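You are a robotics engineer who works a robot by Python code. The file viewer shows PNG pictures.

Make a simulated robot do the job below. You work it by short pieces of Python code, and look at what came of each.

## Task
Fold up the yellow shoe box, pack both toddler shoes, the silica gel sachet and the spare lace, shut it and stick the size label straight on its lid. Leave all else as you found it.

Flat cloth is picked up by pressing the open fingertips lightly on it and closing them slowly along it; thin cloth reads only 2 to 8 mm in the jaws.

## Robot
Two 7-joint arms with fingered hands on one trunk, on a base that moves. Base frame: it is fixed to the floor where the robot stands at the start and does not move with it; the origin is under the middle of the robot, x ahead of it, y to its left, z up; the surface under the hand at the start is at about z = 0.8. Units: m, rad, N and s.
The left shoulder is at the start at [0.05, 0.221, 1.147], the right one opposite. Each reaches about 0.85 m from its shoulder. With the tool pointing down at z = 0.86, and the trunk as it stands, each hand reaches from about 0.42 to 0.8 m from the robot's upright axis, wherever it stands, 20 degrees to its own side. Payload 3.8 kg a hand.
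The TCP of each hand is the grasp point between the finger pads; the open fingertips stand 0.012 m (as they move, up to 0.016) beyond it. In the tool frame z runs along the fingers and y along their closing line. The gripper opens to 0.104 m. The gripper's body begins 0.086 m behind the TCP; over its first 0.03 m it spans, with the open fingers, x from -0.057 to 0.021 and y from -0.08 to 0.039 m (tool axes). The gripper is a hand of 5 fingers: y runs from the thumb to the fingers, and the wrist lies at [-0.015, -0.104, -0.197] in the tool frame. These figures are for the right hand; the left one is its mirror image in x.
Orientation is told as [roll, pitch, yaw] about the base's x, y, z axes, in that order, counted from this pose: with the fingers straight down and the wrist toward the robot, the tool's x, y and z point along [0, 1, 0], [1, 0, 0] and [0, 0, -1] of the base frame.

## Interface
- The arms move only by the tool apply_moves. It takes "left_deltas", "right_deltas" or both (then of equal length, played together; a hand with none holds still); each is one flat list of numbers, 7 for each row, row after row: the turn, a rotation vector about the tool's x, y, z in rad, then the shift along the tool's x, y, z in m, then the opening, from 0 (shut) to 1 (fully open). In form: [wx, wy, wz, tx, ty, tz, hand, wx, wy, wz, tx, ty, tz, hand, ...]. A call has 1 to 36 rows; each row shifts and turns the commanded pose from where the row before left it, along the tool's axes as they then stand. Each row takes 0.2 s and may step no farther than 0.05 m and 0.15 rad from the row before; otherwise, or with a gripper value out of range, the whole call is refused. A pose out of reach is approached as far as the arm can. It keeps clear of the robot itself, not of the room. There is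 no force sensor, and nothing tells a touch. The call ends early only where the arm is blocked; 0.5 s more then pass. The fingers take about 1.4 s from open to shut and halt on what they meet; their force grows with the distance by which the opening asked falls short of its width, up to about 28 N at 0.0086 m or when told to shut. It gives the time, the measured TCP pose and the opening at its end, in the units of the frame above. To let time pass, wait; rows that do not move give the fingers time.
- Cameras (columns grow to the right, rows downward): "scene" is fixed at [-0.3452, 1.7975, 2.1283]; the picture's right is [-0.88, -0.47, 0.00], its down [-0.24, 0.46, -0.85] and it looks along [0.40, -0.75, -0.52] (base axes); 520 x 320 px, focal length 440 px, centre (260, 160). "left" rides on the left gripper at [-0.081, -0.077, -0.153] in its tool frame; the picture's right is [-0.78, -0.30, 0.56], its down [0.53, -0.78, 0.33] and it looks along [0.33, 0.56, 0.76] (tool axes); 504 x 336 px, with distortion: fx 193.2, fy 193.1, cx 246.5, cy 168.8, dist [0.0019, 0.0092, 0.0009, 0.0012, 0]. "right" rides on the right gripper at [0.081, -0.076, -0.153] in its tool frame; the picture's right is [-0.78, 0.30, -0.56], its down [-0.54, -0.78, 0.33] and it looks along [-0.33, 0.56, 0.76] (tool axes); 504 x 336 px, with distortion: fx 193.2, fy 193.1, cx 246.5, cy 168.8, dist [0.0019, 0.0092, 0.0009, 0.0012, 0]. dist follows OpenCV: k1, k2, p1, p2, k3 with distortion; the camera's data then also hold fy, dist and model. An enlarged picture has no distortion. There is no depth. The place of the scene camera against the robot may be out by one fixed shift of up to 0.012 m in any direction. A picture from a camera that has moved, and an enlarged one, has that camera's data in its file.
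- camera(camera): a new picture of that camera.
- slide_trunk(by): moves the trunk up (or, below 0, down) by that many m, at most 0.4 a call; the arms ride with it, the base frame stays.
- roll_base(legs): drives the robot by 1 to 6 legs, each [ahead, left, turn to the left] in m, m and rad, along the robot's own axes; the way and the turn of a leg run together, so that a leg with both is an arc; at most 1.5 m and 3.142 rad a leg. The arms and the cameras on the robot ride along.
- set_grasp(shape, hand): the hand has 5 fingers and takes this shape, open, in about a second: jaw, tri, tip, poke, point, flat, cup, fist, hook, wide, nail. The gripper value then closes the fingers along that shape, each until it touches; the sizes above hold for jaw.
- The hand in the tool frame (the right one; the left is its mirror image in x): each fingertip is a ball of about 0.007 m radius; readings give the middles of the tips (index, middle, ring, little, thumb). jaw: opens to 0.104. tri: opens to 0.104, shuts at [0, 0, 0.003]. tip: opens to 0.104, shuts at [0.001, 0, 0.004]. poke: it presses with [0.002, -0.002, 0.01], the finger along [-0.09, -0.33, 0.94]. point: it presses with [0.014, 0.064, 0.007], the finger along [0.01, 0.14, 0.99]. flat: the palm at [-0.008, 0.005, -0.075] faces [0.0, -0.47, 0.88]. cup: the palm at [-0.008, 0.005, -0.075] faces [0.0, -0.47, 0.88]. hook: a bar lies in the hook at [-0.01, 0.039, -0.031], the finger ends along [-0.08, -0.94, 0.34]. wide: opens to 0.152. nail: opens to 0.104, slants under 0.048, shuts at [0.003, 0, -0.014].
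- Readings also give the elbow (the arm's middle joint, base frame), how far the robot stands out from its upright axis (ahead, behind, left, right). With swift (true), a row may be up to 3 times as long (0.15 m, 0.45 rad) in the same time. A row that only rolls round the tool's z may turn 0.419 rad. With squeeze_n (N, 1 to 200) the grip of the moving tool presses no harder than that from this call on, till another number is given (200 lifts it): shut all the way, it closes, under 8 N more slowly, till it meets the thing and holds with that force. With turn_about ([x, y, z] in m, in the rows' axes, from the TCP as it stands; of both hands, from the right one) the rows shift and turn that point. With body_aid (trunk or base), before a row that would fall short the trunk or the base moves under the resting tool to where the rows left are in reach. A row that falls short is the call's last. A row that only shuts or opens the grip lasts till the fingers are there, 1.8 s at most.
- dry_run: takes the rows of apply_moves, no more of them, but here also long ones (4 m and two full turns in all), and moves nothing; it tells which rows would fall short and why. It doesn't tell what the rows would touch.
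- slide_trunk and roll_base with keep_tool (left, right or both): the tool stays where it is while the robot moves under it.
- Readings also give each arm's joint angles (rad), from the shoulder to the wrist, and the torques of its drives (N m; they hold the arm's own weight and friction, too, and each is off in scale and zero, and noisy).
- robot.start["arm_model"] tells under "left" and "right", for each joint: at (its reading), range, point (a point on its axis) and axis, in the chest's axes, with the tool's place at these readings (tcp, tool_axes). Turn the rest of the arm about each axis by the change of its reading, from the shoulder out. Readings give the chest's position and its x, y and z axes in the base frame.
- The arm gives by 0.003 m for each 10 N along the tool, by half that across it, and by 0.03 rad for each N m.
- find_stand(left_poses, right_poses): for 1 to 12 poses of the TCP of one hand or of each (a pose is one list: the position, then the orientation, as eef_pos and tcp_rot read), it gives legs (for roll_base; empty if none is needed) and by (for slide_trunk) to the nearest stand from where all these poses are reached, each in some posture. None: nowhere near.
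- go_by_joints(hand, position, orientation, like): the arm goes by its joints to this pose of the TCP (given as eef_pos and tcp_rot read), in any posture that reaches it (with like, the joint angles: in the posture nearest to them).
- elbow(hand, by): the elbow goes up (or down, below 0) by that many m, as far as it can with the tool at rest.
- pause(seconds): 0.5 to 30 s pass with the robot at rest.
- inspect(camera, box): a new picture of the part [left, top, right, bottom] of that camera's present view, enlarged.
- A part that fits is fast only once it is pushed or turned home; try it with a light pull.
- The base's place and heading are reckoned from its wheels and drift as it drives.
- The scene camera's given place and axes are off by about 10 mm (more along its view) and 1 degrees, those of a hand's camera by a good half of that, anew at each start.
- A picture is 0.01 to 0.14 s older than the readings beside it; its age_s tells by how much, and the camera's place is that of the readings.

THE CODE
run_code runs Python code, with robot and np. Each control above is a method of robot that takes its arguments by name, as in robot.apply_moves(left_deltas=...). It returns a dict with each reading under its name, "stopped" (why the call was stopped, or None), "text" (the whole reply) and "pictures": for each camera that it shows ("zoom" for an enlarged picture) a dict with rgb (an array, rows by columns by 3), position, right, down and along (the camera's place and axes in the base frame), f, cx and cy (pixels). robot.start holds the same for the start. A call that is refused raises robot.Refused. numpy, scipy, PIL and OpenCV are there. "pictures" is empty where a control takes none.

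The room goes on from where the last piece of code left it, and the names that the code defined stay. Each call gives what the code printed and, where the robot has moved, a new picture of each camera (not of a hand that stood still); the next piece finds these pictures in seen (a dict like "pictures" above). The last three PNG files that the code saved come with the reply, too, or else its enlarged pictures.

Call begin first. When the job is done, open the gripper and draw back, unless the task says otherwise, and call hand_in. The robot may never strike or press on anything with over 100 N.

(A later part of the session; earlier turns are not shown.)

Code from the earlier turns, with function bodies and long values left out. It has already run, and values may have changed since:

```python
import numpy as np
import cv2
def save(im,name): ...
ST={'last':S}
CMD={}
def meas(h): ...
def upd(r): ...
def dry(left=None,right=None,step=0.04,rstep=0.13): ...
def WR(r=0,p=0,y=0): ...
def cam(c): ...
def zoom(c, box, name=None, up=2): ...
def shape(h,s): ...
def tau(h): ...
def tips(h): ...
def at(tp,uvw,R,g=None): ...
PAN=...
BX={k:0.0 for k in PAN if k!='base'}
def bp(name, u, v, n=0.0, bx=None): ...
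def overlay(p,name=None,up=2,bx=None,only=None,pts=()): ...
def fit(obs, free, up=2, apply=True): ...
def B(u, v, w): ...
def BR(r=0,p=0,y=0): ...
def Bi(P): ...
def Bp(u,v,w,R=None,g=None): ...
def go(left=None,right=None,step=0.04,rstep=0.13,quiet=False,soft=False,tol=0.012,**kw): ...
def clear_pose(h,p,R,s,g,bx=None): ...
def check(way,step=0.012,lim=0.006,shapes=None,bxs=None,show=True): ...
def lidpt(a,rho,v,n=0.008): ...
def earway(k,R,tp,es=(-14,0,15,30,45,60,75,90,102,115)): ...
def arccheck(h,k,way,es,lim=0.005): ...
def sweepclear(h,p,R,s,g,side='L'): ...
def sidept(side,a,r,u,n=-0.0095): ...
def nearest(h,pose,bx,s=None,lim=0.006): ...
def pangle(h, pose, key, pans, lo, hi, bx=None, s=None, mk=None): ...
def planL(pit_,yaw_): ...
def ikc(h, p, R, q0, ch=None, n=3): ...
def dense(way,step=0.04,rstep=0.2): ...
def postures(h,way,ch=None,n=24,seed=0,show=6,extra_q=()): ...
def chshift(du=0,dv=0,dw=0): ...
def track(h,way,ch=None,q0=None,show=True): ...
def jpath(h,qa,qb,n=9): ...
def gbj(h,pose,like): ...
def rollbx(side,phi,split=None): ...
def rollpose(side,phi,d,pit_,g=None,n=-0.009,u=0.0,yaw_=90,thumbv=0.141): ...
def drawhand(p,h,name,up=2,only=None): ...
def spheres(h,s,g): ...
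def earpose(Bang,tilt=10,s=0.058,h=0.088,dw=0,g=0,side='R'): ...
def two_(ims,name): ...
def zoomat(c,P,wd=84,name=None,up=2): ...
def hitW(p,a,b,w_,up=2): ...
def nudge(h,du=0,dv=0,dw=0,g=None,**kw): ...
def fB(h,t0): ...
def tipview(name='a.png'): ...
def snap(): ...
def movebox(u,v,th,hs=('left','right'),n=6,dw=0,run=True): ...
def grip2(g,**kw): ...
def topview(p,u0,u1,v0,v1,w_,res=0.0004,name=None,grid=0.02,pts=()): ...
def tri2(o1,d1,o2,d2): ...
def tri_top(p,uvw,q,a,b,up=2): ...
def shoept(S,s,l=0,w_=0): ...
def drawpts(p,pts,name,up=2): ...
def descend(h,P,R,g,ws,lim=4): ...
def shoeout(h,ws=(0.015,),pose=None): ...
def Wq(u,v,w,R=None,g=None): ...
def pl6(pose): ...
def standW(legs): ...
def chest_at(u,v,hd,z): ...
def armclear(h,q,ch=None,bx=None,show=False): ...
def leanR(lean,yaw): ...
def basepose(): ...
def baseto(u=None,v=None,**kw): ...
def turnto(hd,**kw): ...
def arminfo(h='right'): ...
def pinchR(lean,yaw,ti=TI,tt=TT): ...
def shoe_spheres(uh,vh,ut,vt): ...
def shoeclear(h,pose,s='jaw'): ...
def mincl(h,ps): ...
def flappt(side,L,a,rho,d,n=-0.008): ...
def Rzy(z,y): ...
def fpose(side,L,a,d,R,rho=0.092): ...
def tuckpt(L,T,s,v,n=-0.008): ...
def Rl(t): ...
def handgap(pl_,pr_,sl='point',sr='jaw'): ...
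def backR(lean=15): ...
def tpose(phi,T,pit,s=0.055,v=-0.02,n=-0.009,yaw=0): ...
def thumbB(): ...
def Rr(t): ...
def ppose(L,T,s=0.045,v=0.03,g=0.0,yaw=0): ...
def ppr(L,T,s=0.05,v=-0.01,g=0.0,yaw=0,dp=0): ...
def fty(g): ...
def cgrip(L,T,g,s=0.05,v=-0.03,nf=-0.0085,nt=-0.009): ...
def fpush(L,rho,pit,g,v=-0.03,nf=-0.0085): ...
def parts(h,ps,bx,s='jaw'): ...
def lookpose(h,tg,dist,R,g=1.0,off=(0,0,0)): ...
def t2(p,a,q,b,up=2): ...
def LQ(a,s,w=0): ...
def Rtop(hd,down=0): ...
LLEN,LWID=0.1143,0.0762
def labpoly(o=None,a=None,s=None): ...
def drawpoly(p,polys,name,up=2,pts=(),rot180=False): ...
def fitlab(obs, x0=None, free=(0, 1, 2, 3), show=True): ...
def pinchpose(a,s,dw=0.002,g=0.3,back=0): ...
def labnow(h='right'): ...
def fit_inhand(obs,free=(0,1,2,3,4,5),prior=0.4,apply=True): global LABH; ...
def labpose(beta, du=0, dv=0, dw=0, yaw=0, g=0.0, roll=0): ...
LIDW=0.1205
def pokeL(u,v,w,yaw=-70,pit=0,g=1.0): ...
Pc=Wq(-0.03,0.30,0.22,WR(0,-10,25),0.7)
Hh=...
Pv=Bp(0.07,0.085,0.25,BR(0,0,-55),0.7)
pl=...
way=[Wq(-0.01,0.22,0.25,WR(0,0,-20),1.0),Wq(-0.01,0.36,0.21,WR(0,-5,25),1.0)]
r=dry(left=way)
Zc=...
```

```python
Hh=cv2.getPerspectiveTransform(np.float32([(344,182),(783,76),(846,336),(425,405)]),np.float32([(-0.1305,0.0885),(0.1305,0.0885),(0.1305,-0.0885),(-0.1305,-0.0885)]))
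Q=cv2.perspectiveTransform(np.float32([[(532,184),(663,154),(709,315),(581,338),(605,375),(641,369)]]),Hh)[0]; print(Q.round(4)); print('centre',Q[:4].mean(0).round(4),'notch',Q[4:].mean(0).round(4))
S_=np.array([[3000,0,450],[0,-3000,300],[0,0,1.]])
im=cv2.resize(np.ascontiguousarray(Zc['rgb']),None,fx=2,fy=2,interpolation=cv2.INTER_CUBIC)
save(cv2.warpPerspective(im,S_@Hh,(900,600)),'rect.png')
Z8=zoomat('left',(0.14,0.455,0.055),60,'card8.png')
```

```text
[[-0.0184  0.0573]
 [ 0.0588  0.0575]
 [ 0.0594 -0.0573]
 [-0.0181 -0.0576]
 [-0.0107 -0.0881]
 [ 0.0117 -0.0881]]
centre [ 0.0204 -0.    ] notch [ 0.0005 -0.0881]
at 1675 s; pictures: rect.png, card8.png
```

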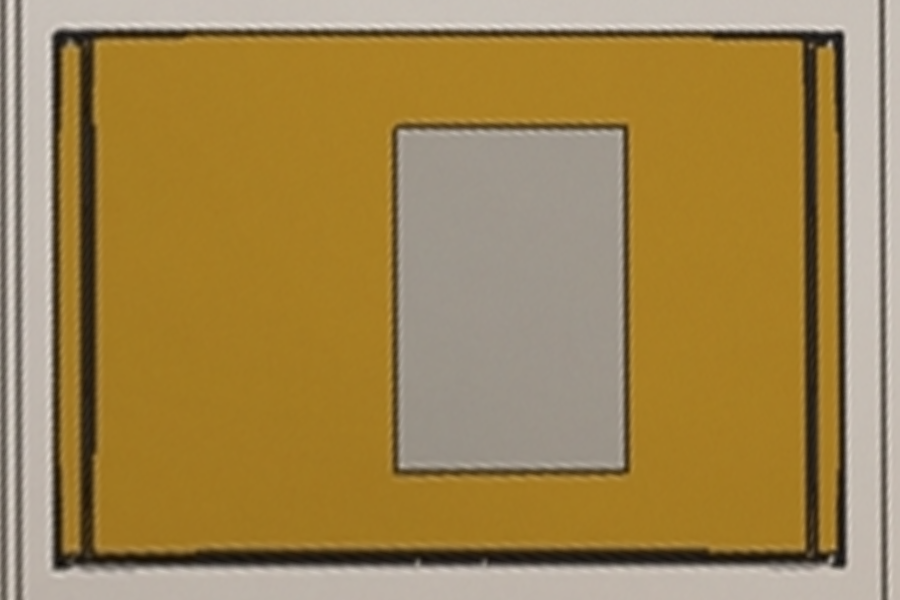

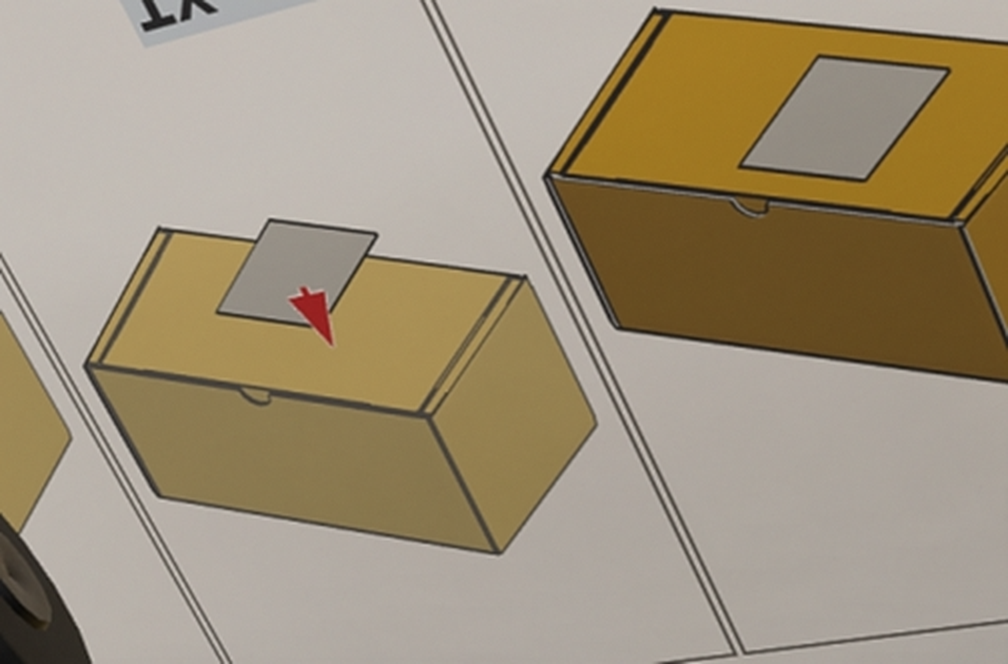

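```python
LDV=-0.0204
BX.update(u=-0.031,v=0.022,th=-1.6)
Pv=Bp(0.075,0.07,0.235,BR(0,0,-65),1.0)
wayL=[Wq(-0.01,0.22,0.25,WR(0,0,-20),1.0),Pv]
check(dict(left=wayL),lim=0.03); r=dry(left=wayL)
assert 'every row' in r['text']
go(left=wayL)
PRh=labpose(19,dw=0.05,dv=LDV,du=-0.0)
wayR=[labpose(12,dw=0.11,dv=-0.12,du=-0.01,yaw=-10),PRh]
w_=check(dict(right=wayR),shapes={'right':'jaw','left':'poke'},lim=0.03); r=dry(right=wayR)
print(handgap(Pv,PRh,'poke','jaw'))
assert 'every row' in r['text'] and not w_
go(right=wayR,step=0.025,rstep=0.08); arminfo('right'); upd(robot.pause(seconds=1))
o,M=labnow()
def lidpoly(): return [bp('lid',a,b,-0.0015) for a,b in PAN['lid'][3]]
def tgtpoly(): return [np.array(B(a*LLEN/2,LDV+b*LWID/2,LIDW)) for a,b in ((-1,-1),(-1,1),(1,1),(1,-1))]
pl=cam('left'); drawpoly(pl,[lidpoly(),labpoly(o,M[:,0],M[:,1])],'l.png')
pr=cam('right'); drawpoly(pr,[lidpoly(),labpoly(o,M[:,0],M[:,1])],'r.png')
```

```text
check(25): clear
every row is in reach
left fingertips at the last pose, as now bent (base frame): [[0.485, -0.012, 1.033], [0.496, -0.006, 1.082], [0.51, 0.002, 1.09], [0.521, 0.007, 1.097], [0.481, -0.011, 1.076]]
left W [0.0475 0.089  0.2358] rpy [  0.2  -0.2 -66.7] gap 0.0 poke err mm [ 1.5 -0.8  0.8] deg [-0.1 -0.3 -0.1] q [-0.68  2.14  1.08  1.49  2.17 -1.09 -0.44]
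check(38): clear
every row is in reach
right fingertips at the last pose, as now bent (base frame): [[0.366, -0.109, 0.999], [0.358, -0.093, 1.002], [0.298, -0.116, 1.033], [0.289, -0.108, 1.038], [0.365, -0.101, 1.011]]
0.133
right W [-0.0739 -0.0089  0.2069] rpy [ -26.4   70.8 -170.8] gap 0.0002 tri err mm [ 1.7  0.4 -0. ] deg [-0.2 -0.1 -0.2] q [ 1.87  0.45 -1.42  1.85  1.52 -1.11 -2.59]
right arm clear 0.165 to T; elbow [-0.38  -0.373  0.312] [-0.381 -0.375  0.312] q [ 1.87  0.45 -1.42  1.85  1.52 -1.11 -2.59]
at 1683 s; pictures: scene, right, left, l.png, r.png
```

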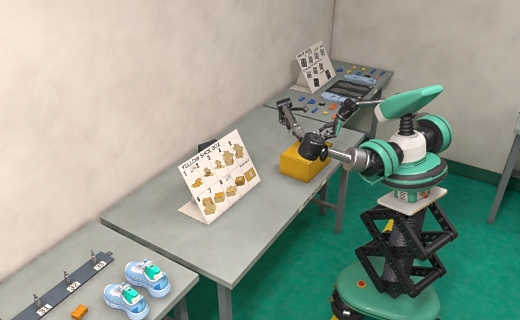

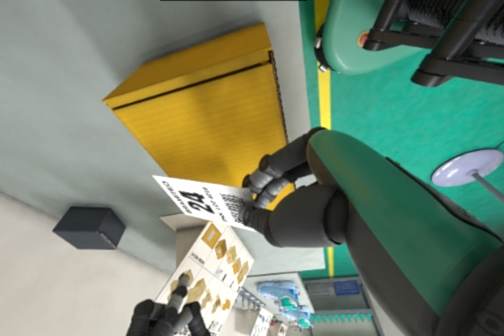

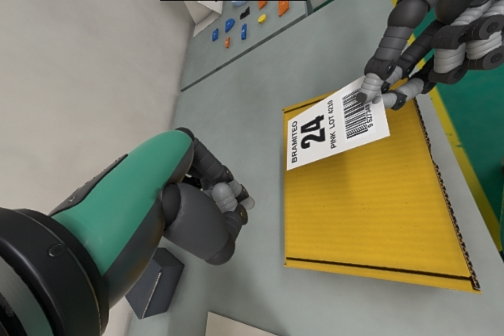

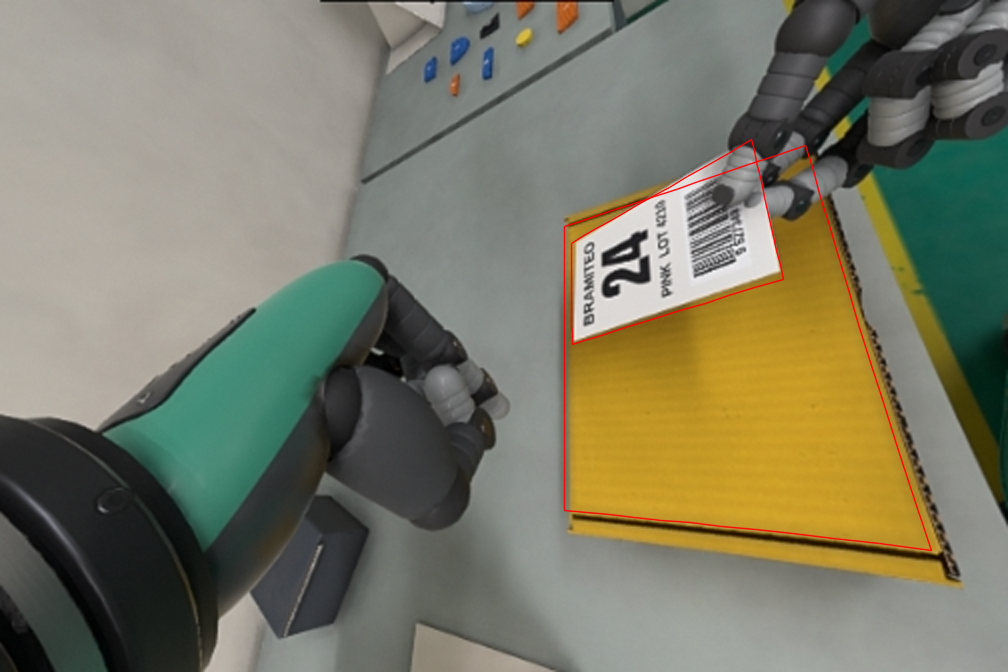

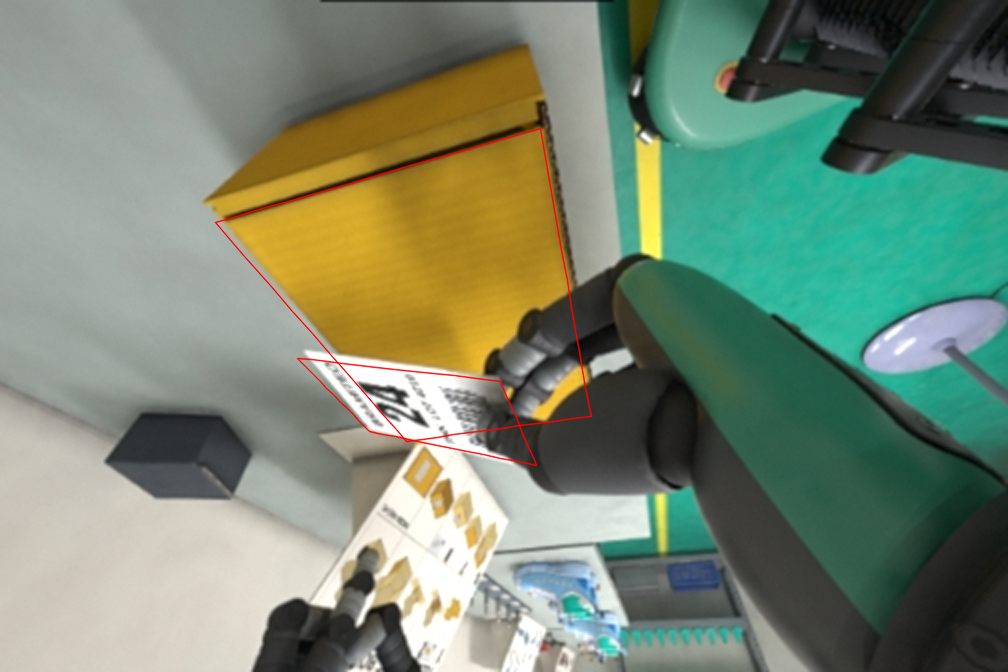

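```python
ZL=zoom('left',(250,50,500,310),'zl.png'); ZR=zoom('right',(80,30,330,260),'zr.png'); mR=meas('right')
print(ZL['rgb'].shape,ZR['rgb'].shape)
```

```text
(332, 504, 3) (332, 504, 3)
at 1683 s; pictures: zl.png, zr.png
```

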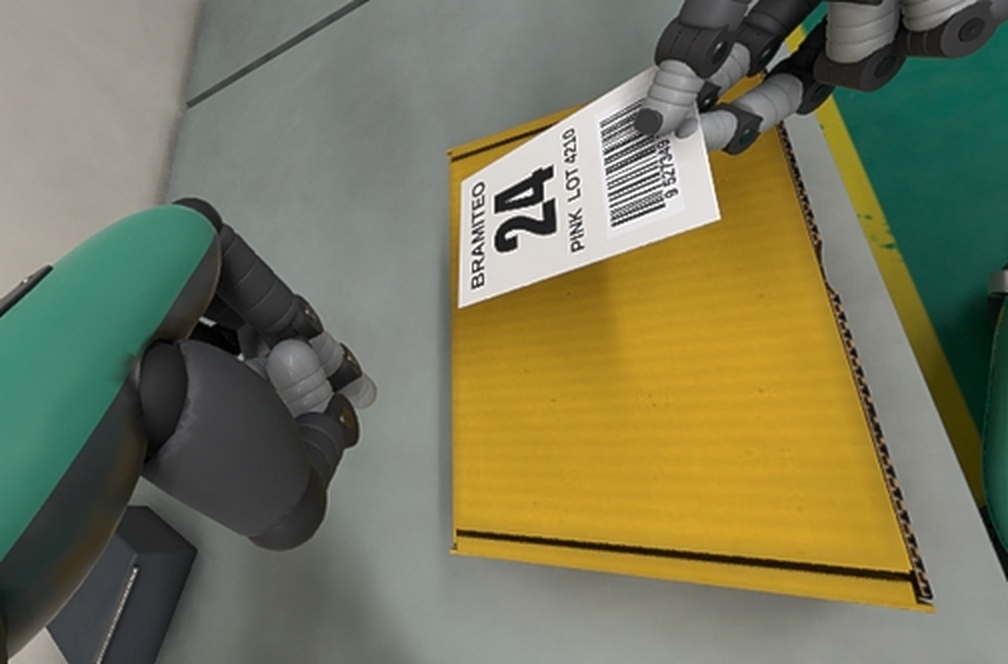

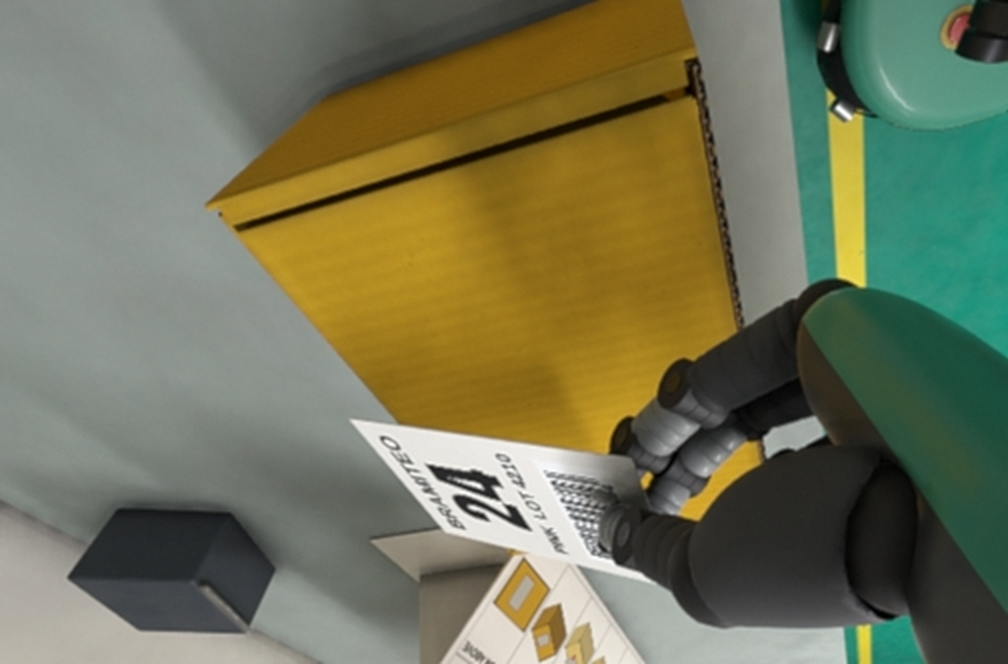

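```python
fit_inhand([(ZR,mR,LLEN,-LWID/2,351,419),(ZR,mR,0,-LWID/2,632,458),(ZR,mR,LLEN,LWID/2,445,532)],apply=False)
fit_inhand([(ZL,mR,LLEN,-LWID/2,460,183),(ZL,mR,0,LWID/2,721,219),(ZL,mR,LLEN,LWID/2,458,308)],apply=False)
fit_inhand([(ZR,mR,LLEN,-LWID/2,351,419),(ZR,mR,0,-LWID/2,632,458),(ZR,mR,LLEN,LWID/2,445,532),(ZL,mR,LLEN,-LWID/2,460,183),(ZL,mR,0,LWID/2,721,219),(ZL,mR,LLEN,LWID/2,458,308)],prior=0.2,apply=True)
for k,a,b in [('FR',(460,183),(351,419)),('FL',(458,308),(445,532)),('lidBR',(452,162),(237,232)),('outBR',(448,152),(206,206))]:
    P,e=t2(ZL,a,ZR,b); print(k,Bi(P).round(4),round(e*1000,1))
for k,p_,a in [('L lidBL',ZL,(457,530)),('L lidFL',ZL,(913,572)),('L lidBR',ZL,(452,162)),('L outBL',ZL,(450,552)),('L outFL',ZL,(935,611)),('L outBR',ZL,(448,152)),('L notch1',ZL,(822,245)),('L notch2',ZL,(834,290)),('R lidBR',ZR,(237,232)),('R lidFR',ZR,(694,96)),('R outBR',ZR,(206,206)),('R outFR',ZR,(698,50)),('R lidback',ZR,(395,421)),('R lidfront',ZR,(736,330))]:
    print(k,Bi(hitW(p_,*a,0.1205)).round(4))
```

```text
d(mm,deg) [0.84 0.83 0.09 0.18 2.03 3.05] res [-0.4 -0.3  0.1  0.   0.4  0.2]
d(mm,deg) [-0.28 -2.15  0.56  0.27  1.52  2.63] res [ 0.1 -0.2  0.   0.2 -0.2  0.3]
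d(mm,deg) [-0.77 -1.54  1.78  0.27  2.22  2.9 ] res [-1.6 -0.6  0.4  0.2 -0.   0.5  0.9  0.3  0.2  0.   0.2  0.8]
FR [ 0.0562 -0.0592  0.1675] 1.9
FL [0.0577 0.0156 0.1703] 0.6
lidBR [ 0.0825 -0.1155  0.1188] 0.5
outBR [ 0.0862 -0.1262  0.1177] 0.0
L lidBL [0.0808 0.1196 0.1205]
L lidFL [-0.0866  0.1182  0.1205]
L lidBR [ 0.082  -0.1143  0.1205]
L outBL [0.0848 0.1305 0.1205]
L outFL [-0.089   0.1295  0.1205]
L outBR [ 0.085  -0.1239  0.1205]
L notch1 [-0.0889 -0.008   0.1205]
L notch2 [-0.0884  0.0131  0.1205]
R lidBR [ 0.0808 -0.116   0.1205]
R lidFR [-0.0847 -0.1165  0.1205]
R outBR [ 0.0837 -0.127   0.1205]
R outFR [-0.088  -0.1281  0.1205]
R lidback [ 0.0821 -0.0114  0.1205]
R lidfront [-0.0854 -0.0237  0.1205]
at 1683 s; pictures: none, as the robot has not moved
```

```python
c_=B(-0.002,0.002,0); BX.update(u=float(c_[0]),v=float(c_[1]),th=-1.3); LIDW=0.1202
BETA=19
P=labpose(BETA,dv=LDV); print([x for x in nearest('right',P,BX,'jaw',0.02) if x[1] in('lid','F','T')])
P=labpose(BETA,dv=LDV,dw=0.012)
go(right=[P],step=0.012,rstep=0.05); upd(robot.pause(seconds=0.5))
mR=meas('right'); o,M=labnow()
print('far corners',[Bi(x).round(4) for x in labpoly(o,M[:,0],M[:,1])], np.round(ST['last']['right_fingertips'],4)[[0,1,4]].tolist())
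ZL=zoom('left',(270,70,450,220)); drawpoly(ZL,[labpoly(o,M[:,0],M[:,1]),tgtpoly()],'zl.png')
ZR=zoom('right',(110,110,310,243)); drawpoly(ZR,[labpoly(o,M[:,0],M[:,1]),tgtpoly()],'zr.png')
```

```text
[('ring', 'F', 14), ('idx', 'F', 14), ('mid', 'F', 9), ('ring', 'lid', 13), ('idx', 'lid', 7), ('mid', 'lid', 6), ('ring', 'T', 13), ('idx', 'T', 10), ('mid', 'T', 6)]
right W [-0.0759 -0.0046  0.1668] rpy [ -17.1   72.2 -160.7] gap 0.0002 tri err mm [ 1.1  1.4 -0.7] deg [ 0.2 -0.   0.2] q [ 1.84  0.45 -1.5   1.89  1.4  -1.05 -2.58]
far corners [array([-0.0498, -0.0571,  0.1682]), array([-0.0501,  0.0191,  0.1684]), array([0.058 , 0.0195, 0.1312]), array([ 0.0583, -0.0567,  0.131 ])] [[0.0083, 0.0059, 0.0027], [-0.0088, 0.0049, 0.0037], [-0.0016, -0.0058, 0.0029]]
at 1685 s; pictures: scene, right, zl.png, zr.png
```

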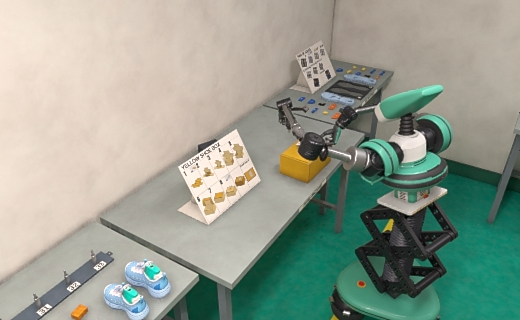

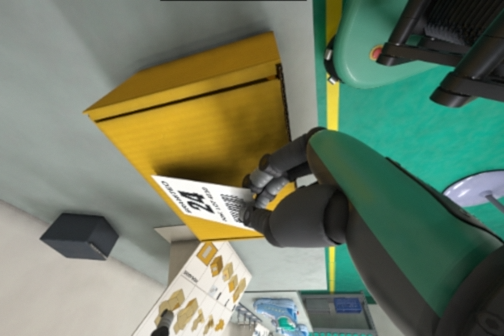

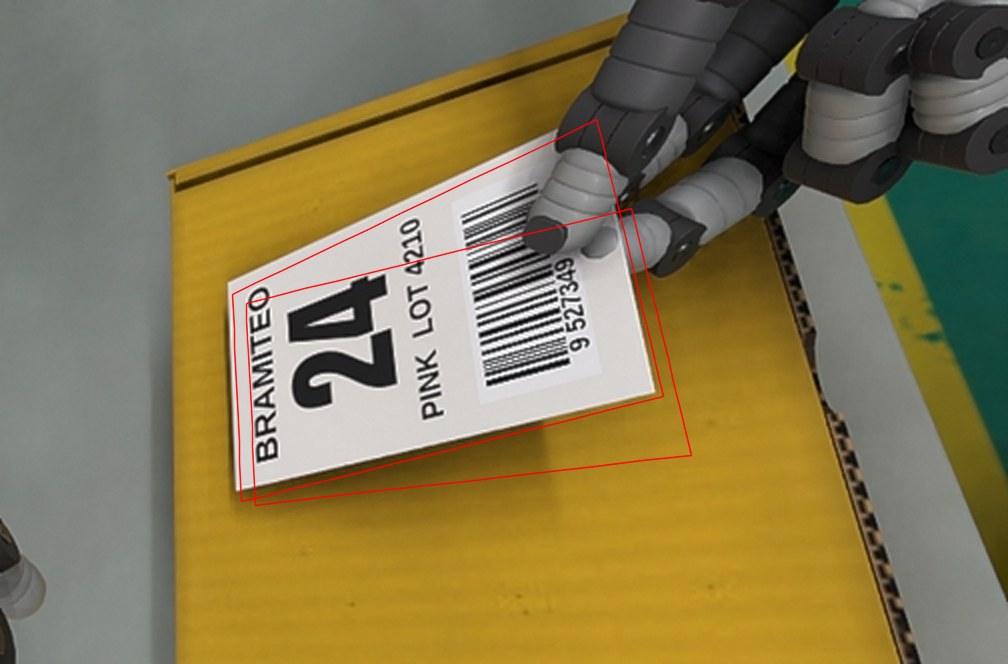

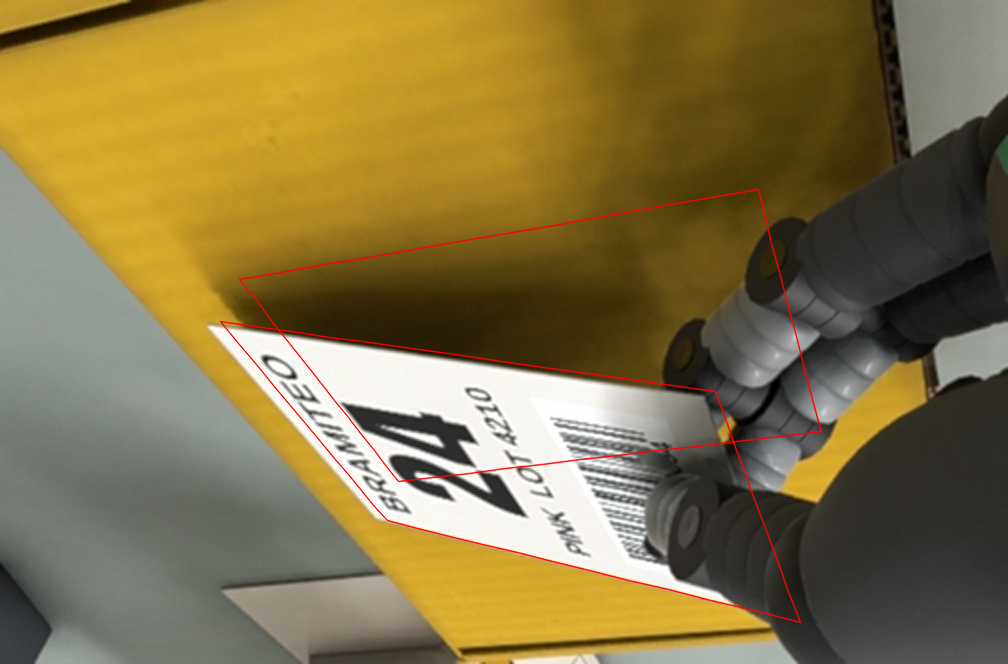

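```python
fit_inhand([(ZR,mR,LLEN,-LWID/2,208,325),(ZR,mR,0,-LWID/2,714,394),(ZR,mR,LLEN,LWID/2,378,518),(ZL,mR,LLEN,-LWID/2,227,282),(ZL,mR,0,LWID/2,655,392),(ZL,mR,LLEN,LWID/2,236,491)],prior=0.1,apply=True)
o,M=labnow(); print('now',[Bi(x).round(4) for x in labpoly(o,M[:,0],M[:,1])])
P=labpose(BETA,dv=LDV-0.001,du=-0.001,dw=0.004)
go(right=[P],step=0.005,rstep=0.05); upd(robot.pause(seconds=0.5))
mR=meas('right'); o,M=labnow()
print('corners',[Bi(x).round(4) for x in labpoly(o,M[:,0],M[:,1])], np.round(ST['last']['right_fingertips'],4)[[0,1,4]].tolist())
ZL=zoom('left',(270,70,450,220)); drawpoly(ZL,[labpoly(o,M[:,0],M[:,1]),tgtpoly()],'zl.png')
ZR=zoom('right',(110,110,310,243)); drawpoly(ZR,[labpoly(o,M[:,0],M[:,1]),tgtpoly()],'zr.png')
```

```text
d(mm,deg) [ 0.04 -0.97  1.11 -0.98 -0.55 -1.03] res [-0.8 -0.7 -0.2  0.4 -0.5  0.2  0.4  0.5  0.8  0.1 -0.   0.3]
now [array([-0.0498, -0.0581,  0.1701]), array([-0.0493,  0.0181,  0.1686]), array([0.0592, 0.0166, 0.1324]), array([ 0.0586, -0.0596,  0.1339])]
right W [-0.0753 -0.0052  0.1578] rpy [ -21.2   72.1 -164.1] gap 0.0002 tri err mm [ 2.9  0.7 -0.4] deg [-0.  0.  0.] q [ 1.81  0.46 -1.51  1.89  1.4  -1.03 -2.6 ]
corners [array([-0.0491, -0.0589,  0.1613]), array([-0.0491,  0.0173,  0.1613]), array([0.0589, 0.0174, 0.1241]), array([ 0.059 , -0.0588,  0.1241])] [[0.0083, 0.0059, 0.0027], [-0.0088, 0.0049, 0.0037], [-0.0016, -0.0058, 0.0029]]
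at 1686 s; pictures: scene, right, zl.png, zr.png
```

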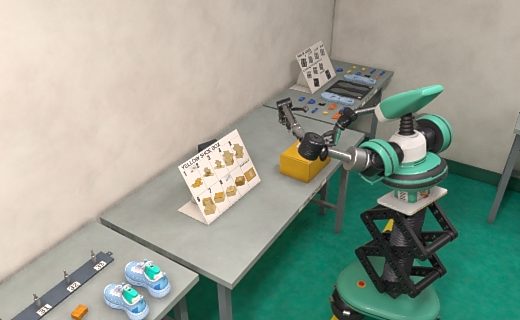

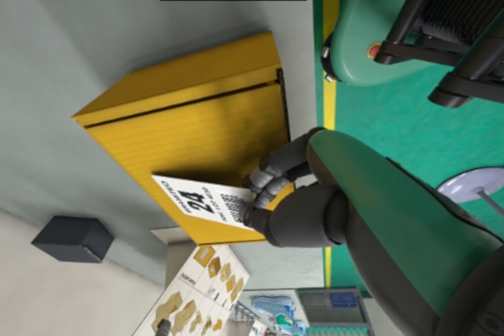

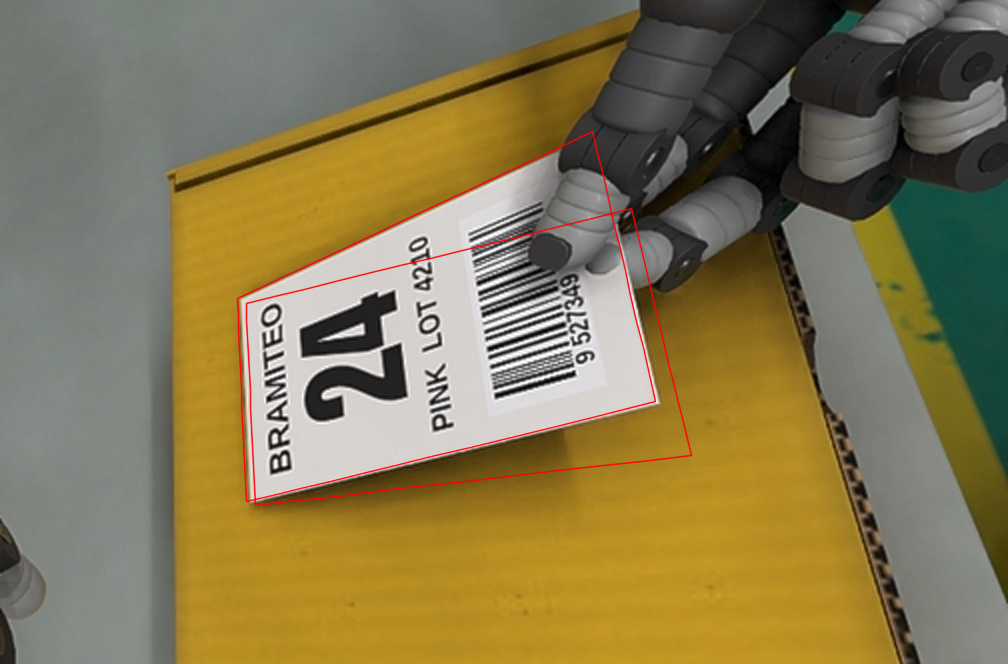

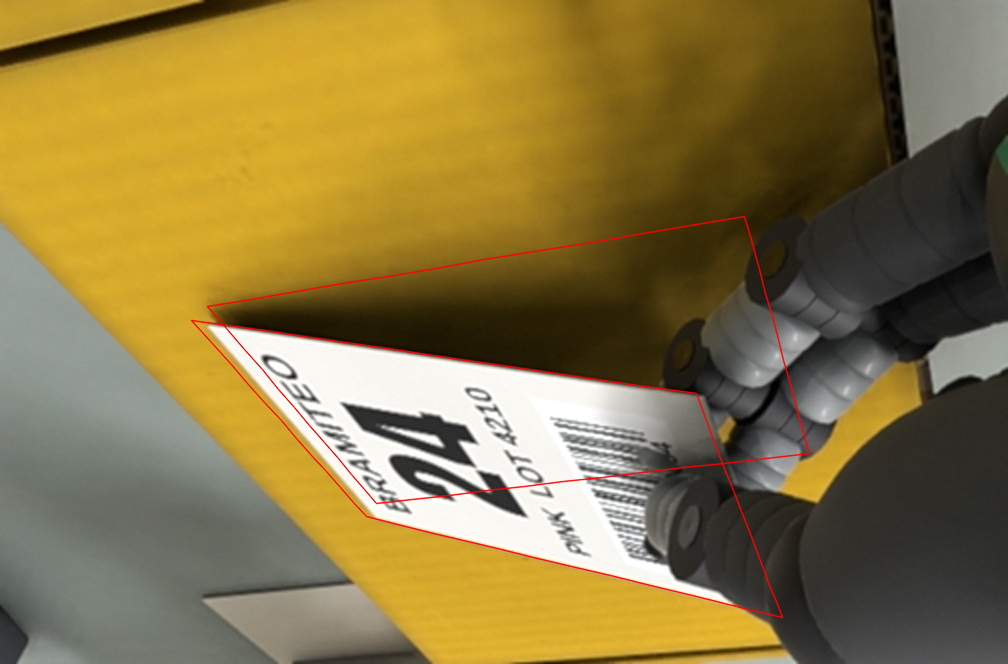

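```python
def whitecorner(p,x0,y0,x1,y1):
    im=p['rgb'].astype(int); m=(im[...,2]>170)&(im[...,0]>190)
    ys,xs=np.nonzero(m[y0//2:y1//2,x0//2:x1//2]); k=np.argmin(xs+0.3*ys); return (xs[k]*2+x0,ys[k]*2+y0)
print(whitecorner(ZR,150,280,300,380))
for i in range(3):
    nudge('right',dw=-0.002)
    ZR=zoom('right',(110,110,310,243)); o,M=labnow()
    print(whitecorner(ZR,150,280,300,380),[Bi(x).round(4) for x in labpoly(o,M[:,0],M[:,1])[2:]])
    if i>=1: break
ZL=zoom('left',(270,70,450,220)); drawpoly(ZL,[tgtpoly()],'zl.png')
drawpoly(ZR,[tgtpoly()],'zr.png')
```

```text
(np.int64(208), np.int64(326))
(np.int64(210), np.int64(326)) [array([0.0583, 0.0173, 0.1209]), array([ 0.0584, -0.0589,  0.1209])]
(np.int64(208), np.int64(326)) [array([0.058 , 0.0177, 0.1191]), array([ 0.0582, -0.0585,  0.1192])]
at 1687 s; pictures: scene, right, zl.png, zr.png
```

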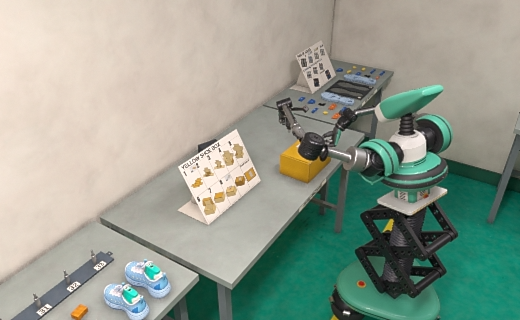

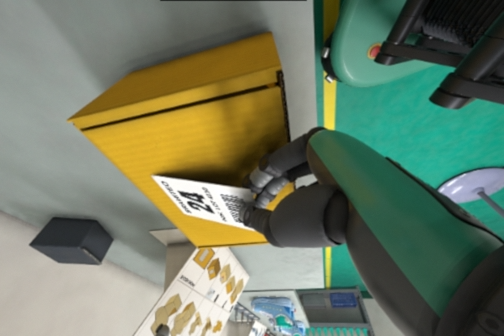

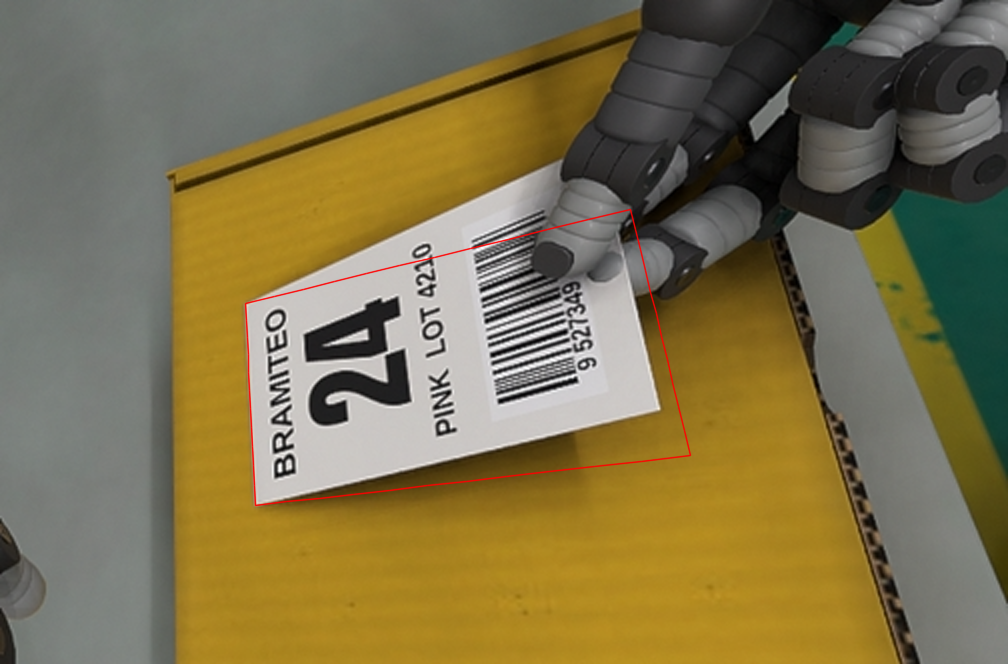

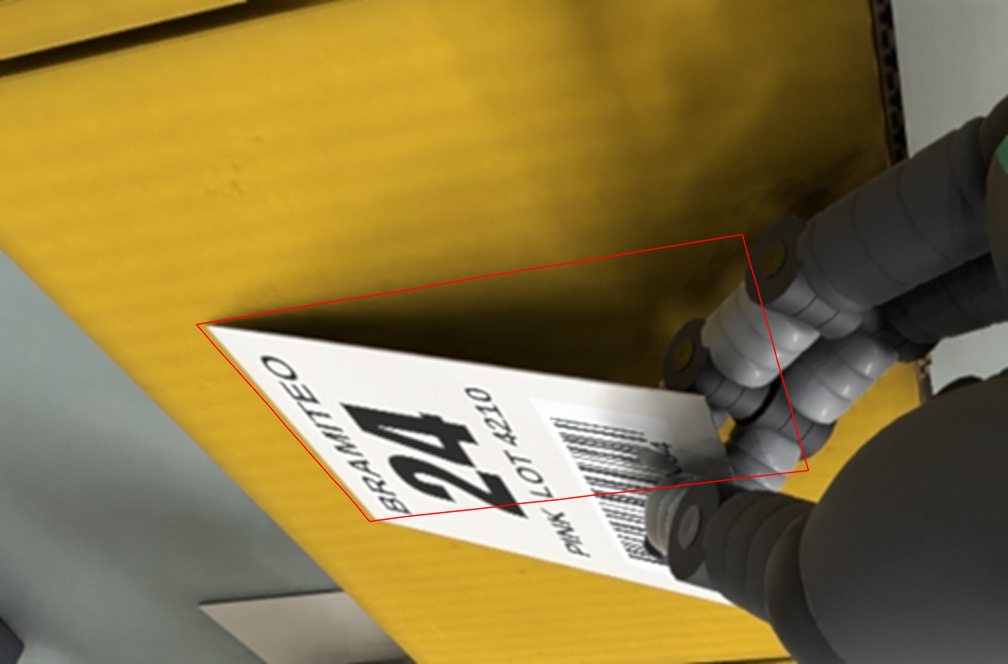

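```python
nudge('right',dw=-0.0012)
ZR=zoom('right',(110,110,310,243)); print(whitecorner(ZR,150,280,300,380))
PKC=np.array([-0.0036,0.0036,0.0041])
def pokeC(u,v,w,yaw=-65,pit=0): return at(PKC,B(u,v,w),BR(0,pit,yaw),1.0)
wayL=[pokeC(0.052,LDV,0.19),pokeC(0.0505,LDV,0.138)]
print(handgap(wayL[1],(CMD['right'][0],CMD['right'][1],0),'poke','jaw'))
w_=check(dict(left=wayL),shapes={'right':'jaw','left':'poke'},lim=0.02); r=dry(left=wayL); track('left',[(CMD['left'][0],CMD['left'][1],1)]+wayL)
assert 'every row' in r['text']
go(left=wayL,step=0.015); upd(robot.pause(seconds=0.5)); arminfo('left')
print(Bi(tips('left')[0]).round(4))
ZL=zoom('left',(170,110,400,300)); drawpoly(ZL,[tgtpoly()],'zl.png',pts=[tips('left')[0]])
ZR=zoom('right',(110,130,310,263)); drawpoly(ZR,[tgtpoly()],'zr.png',pts=[tips('left')[0]])
```

```text
(np.int64(206), np.int64(332))
0.066
check(13): l idx-lid 10@12
every row is in reach
left fingertips at the last pose, as now bent (base frame): [[0.453, -0.093, 0.94], [0.463, -0.087, 0.989], [0.477, -0.079, 0.997], [0.488, -0.074, 1.004], [0.449, -0.092, 0.983]]
err 0.000 margins [0.39 0.28 1.52 0.86 0.68 0.93 2.55] at [5 3 0 5 0 0 0] of 6 end [-0.76  2.27  0.94  1.65  2.08 -0.76 -0.25]
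left W [0.0189 0.0056 0.1422] rpy [  0.1   0.  -66.5] gap 0.0 poke err mm [-0.1 -1.7  0.1] deg [ 0.  -0.1 -0.2] q [-0.82  2.25  1.02  1.65  2.03 -0.79 -0.23]
left arm clear 0.132 to lid; elbow [-0.211  0.366  0.377] [-0.21   0.367  0.376] q [-0.82  2.25  1.02  1.65  2.03 -0.79 -0.23]
[ 0.049  -0.0165  0.1414]
at 1691 s; pictures: scene, left, zl.png, zr.png
```

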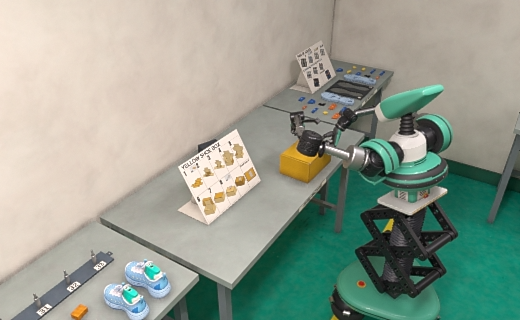

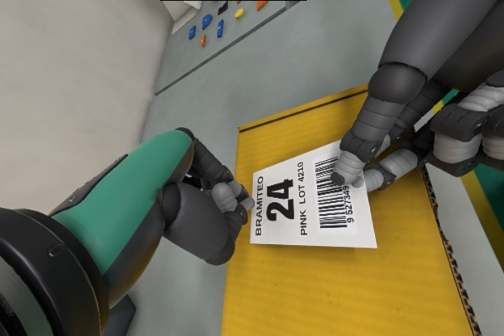

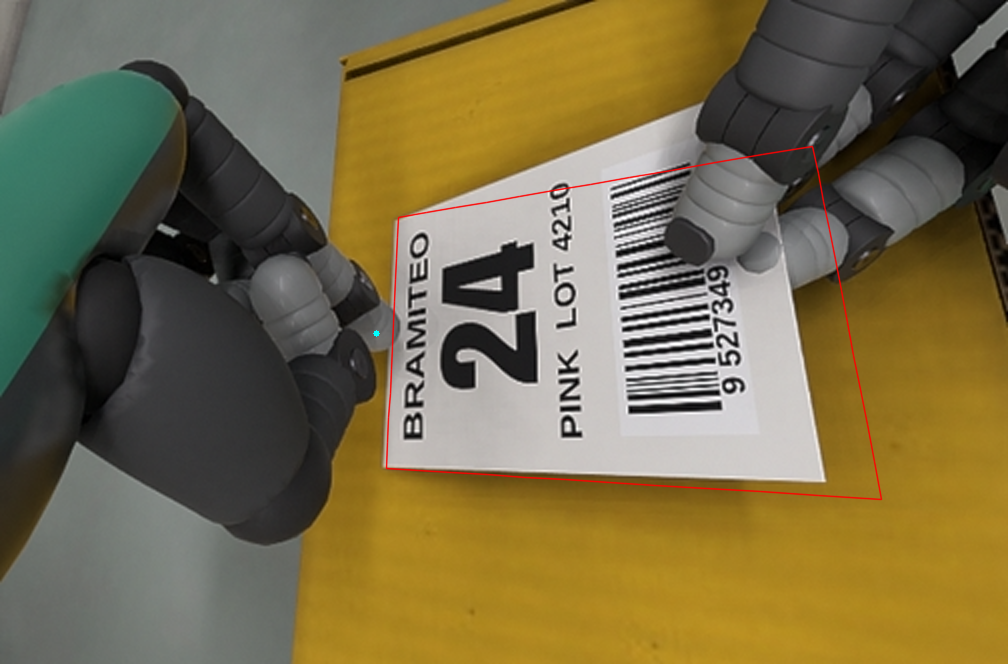

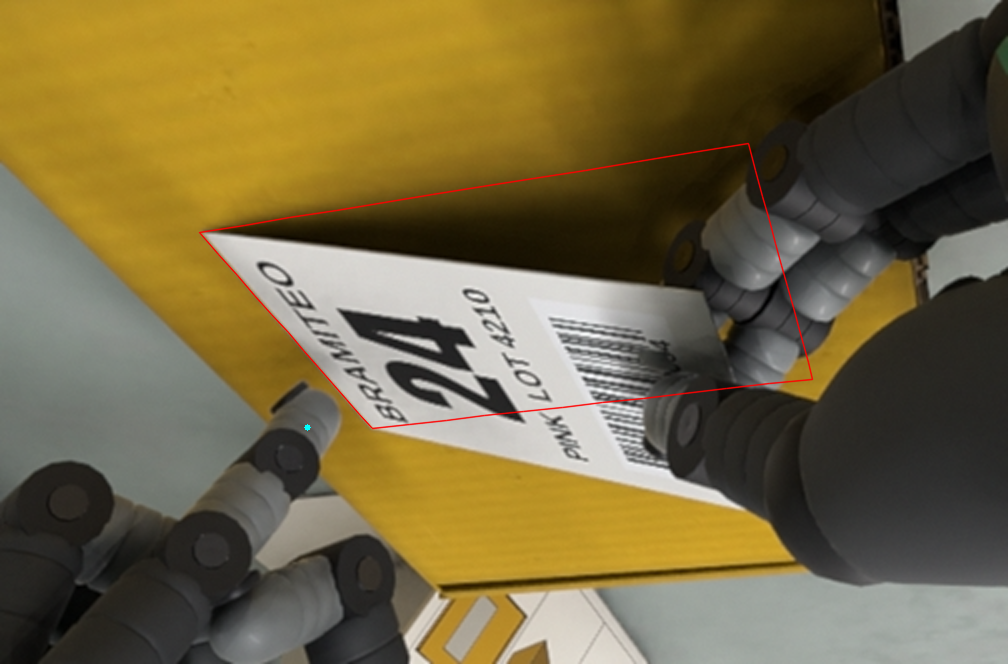

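```python
nudge('left',du=0.001,dv=-0.003,dw=-0.005); nudge('left',dw=-0.002); t0=tau('left')
for i in range(8):
    nudge('left',dw=-0.0012)
    F=fB('left',t0); print(i,F,Bi(tips('left')[0]).round(4),round((meas('left')[0][2]-CMD['left'][0][2])*1000,1))
    if F[2]>3.0: break
ZL=zoom('left',(170,110,400,300)); drawpoly(ZL,[tgtpoly()],'zl.png')
ZR=zoom('right',(110,130,310,263)); drawpoly(ZR,[tgtpoly()],'zr.png')
```

```text
0 [ 0.3 -0.  -0.1] [ 0.0501 -0.0179  0.1332] 0.6
1 [ 0.4 -0.1 -0.1] [ 0.0505 -0.0188  0.1329] 1.5
2 [ 0.1  0.  -0.1] [ 0.0521 -0.0188  0.13  ] -0.2
3 [0.7 0.1 1.5] [ 0.0509 -0.0188  0.1298] 0.8
4 [0.  0.7 3.4] [ 0.0513 -0.0199  0.1294] 1.9
at 1695 s; pictures: scene, left, zl.png, zr.png
```

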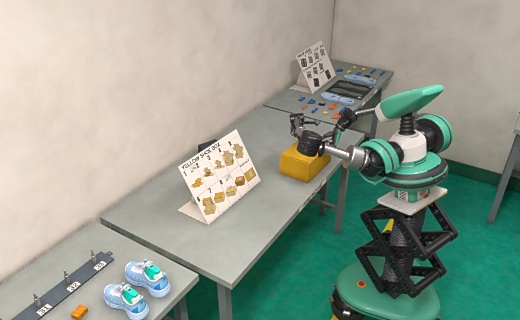

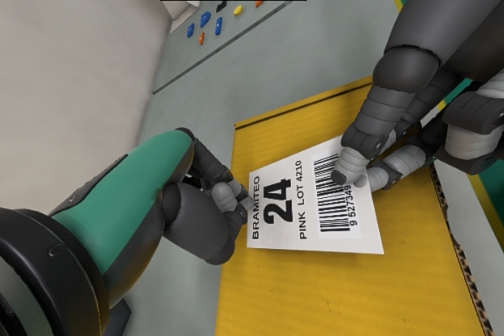

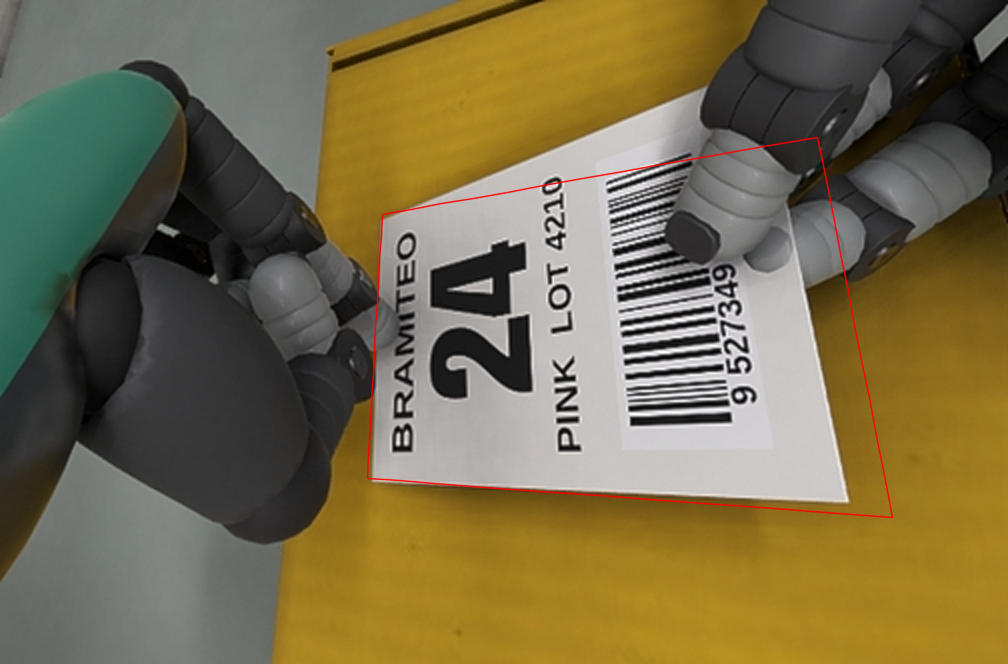

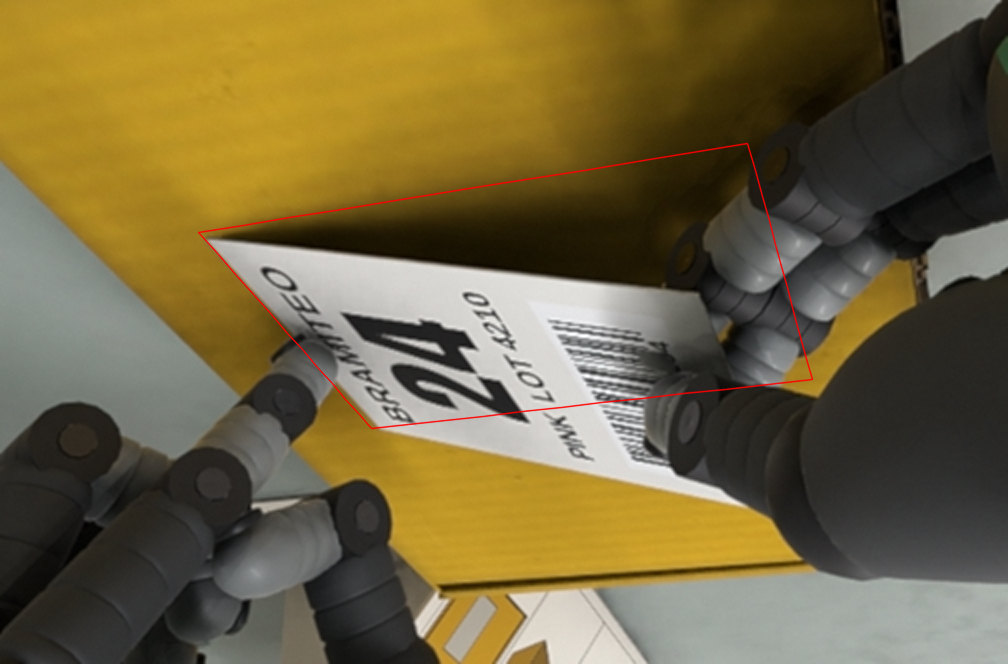

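```python
nudge('right',dw=0.004,g=0.12,step=0.002); upd(robot.pause(seconds=0.6))
print(np.round(ST['last']['right_fingertips'],4)[[0,1,4]].tolist(),[Bi(t).round(4) for t in tips('right')[[0,1,4]]],fB('left',t0))
ZL=zoom('left',(170,110,400,300)); drawpoly(ZL,[tgtpoly()],'zl.png')
ZR=zoom('right',(110,130,310,263)); drawpoly(ZR,[tgtpoly()],'zr.png')
```

```text
[[0.0078, 0.0129, 0.0039], [-0.0085, 0.0118, 0.0046], [0.0005, -0.0132, 0.0029]] [array([-0.0401, -0.0352,  0.1434]), array([-0.0492, -0.0218,  0.1461]), array([-0.0376, -0.0276,  0.1694])] [0.8 0.2 4.1]
at 1697 s; pictures: scene, right, zl.png, zr.png
```

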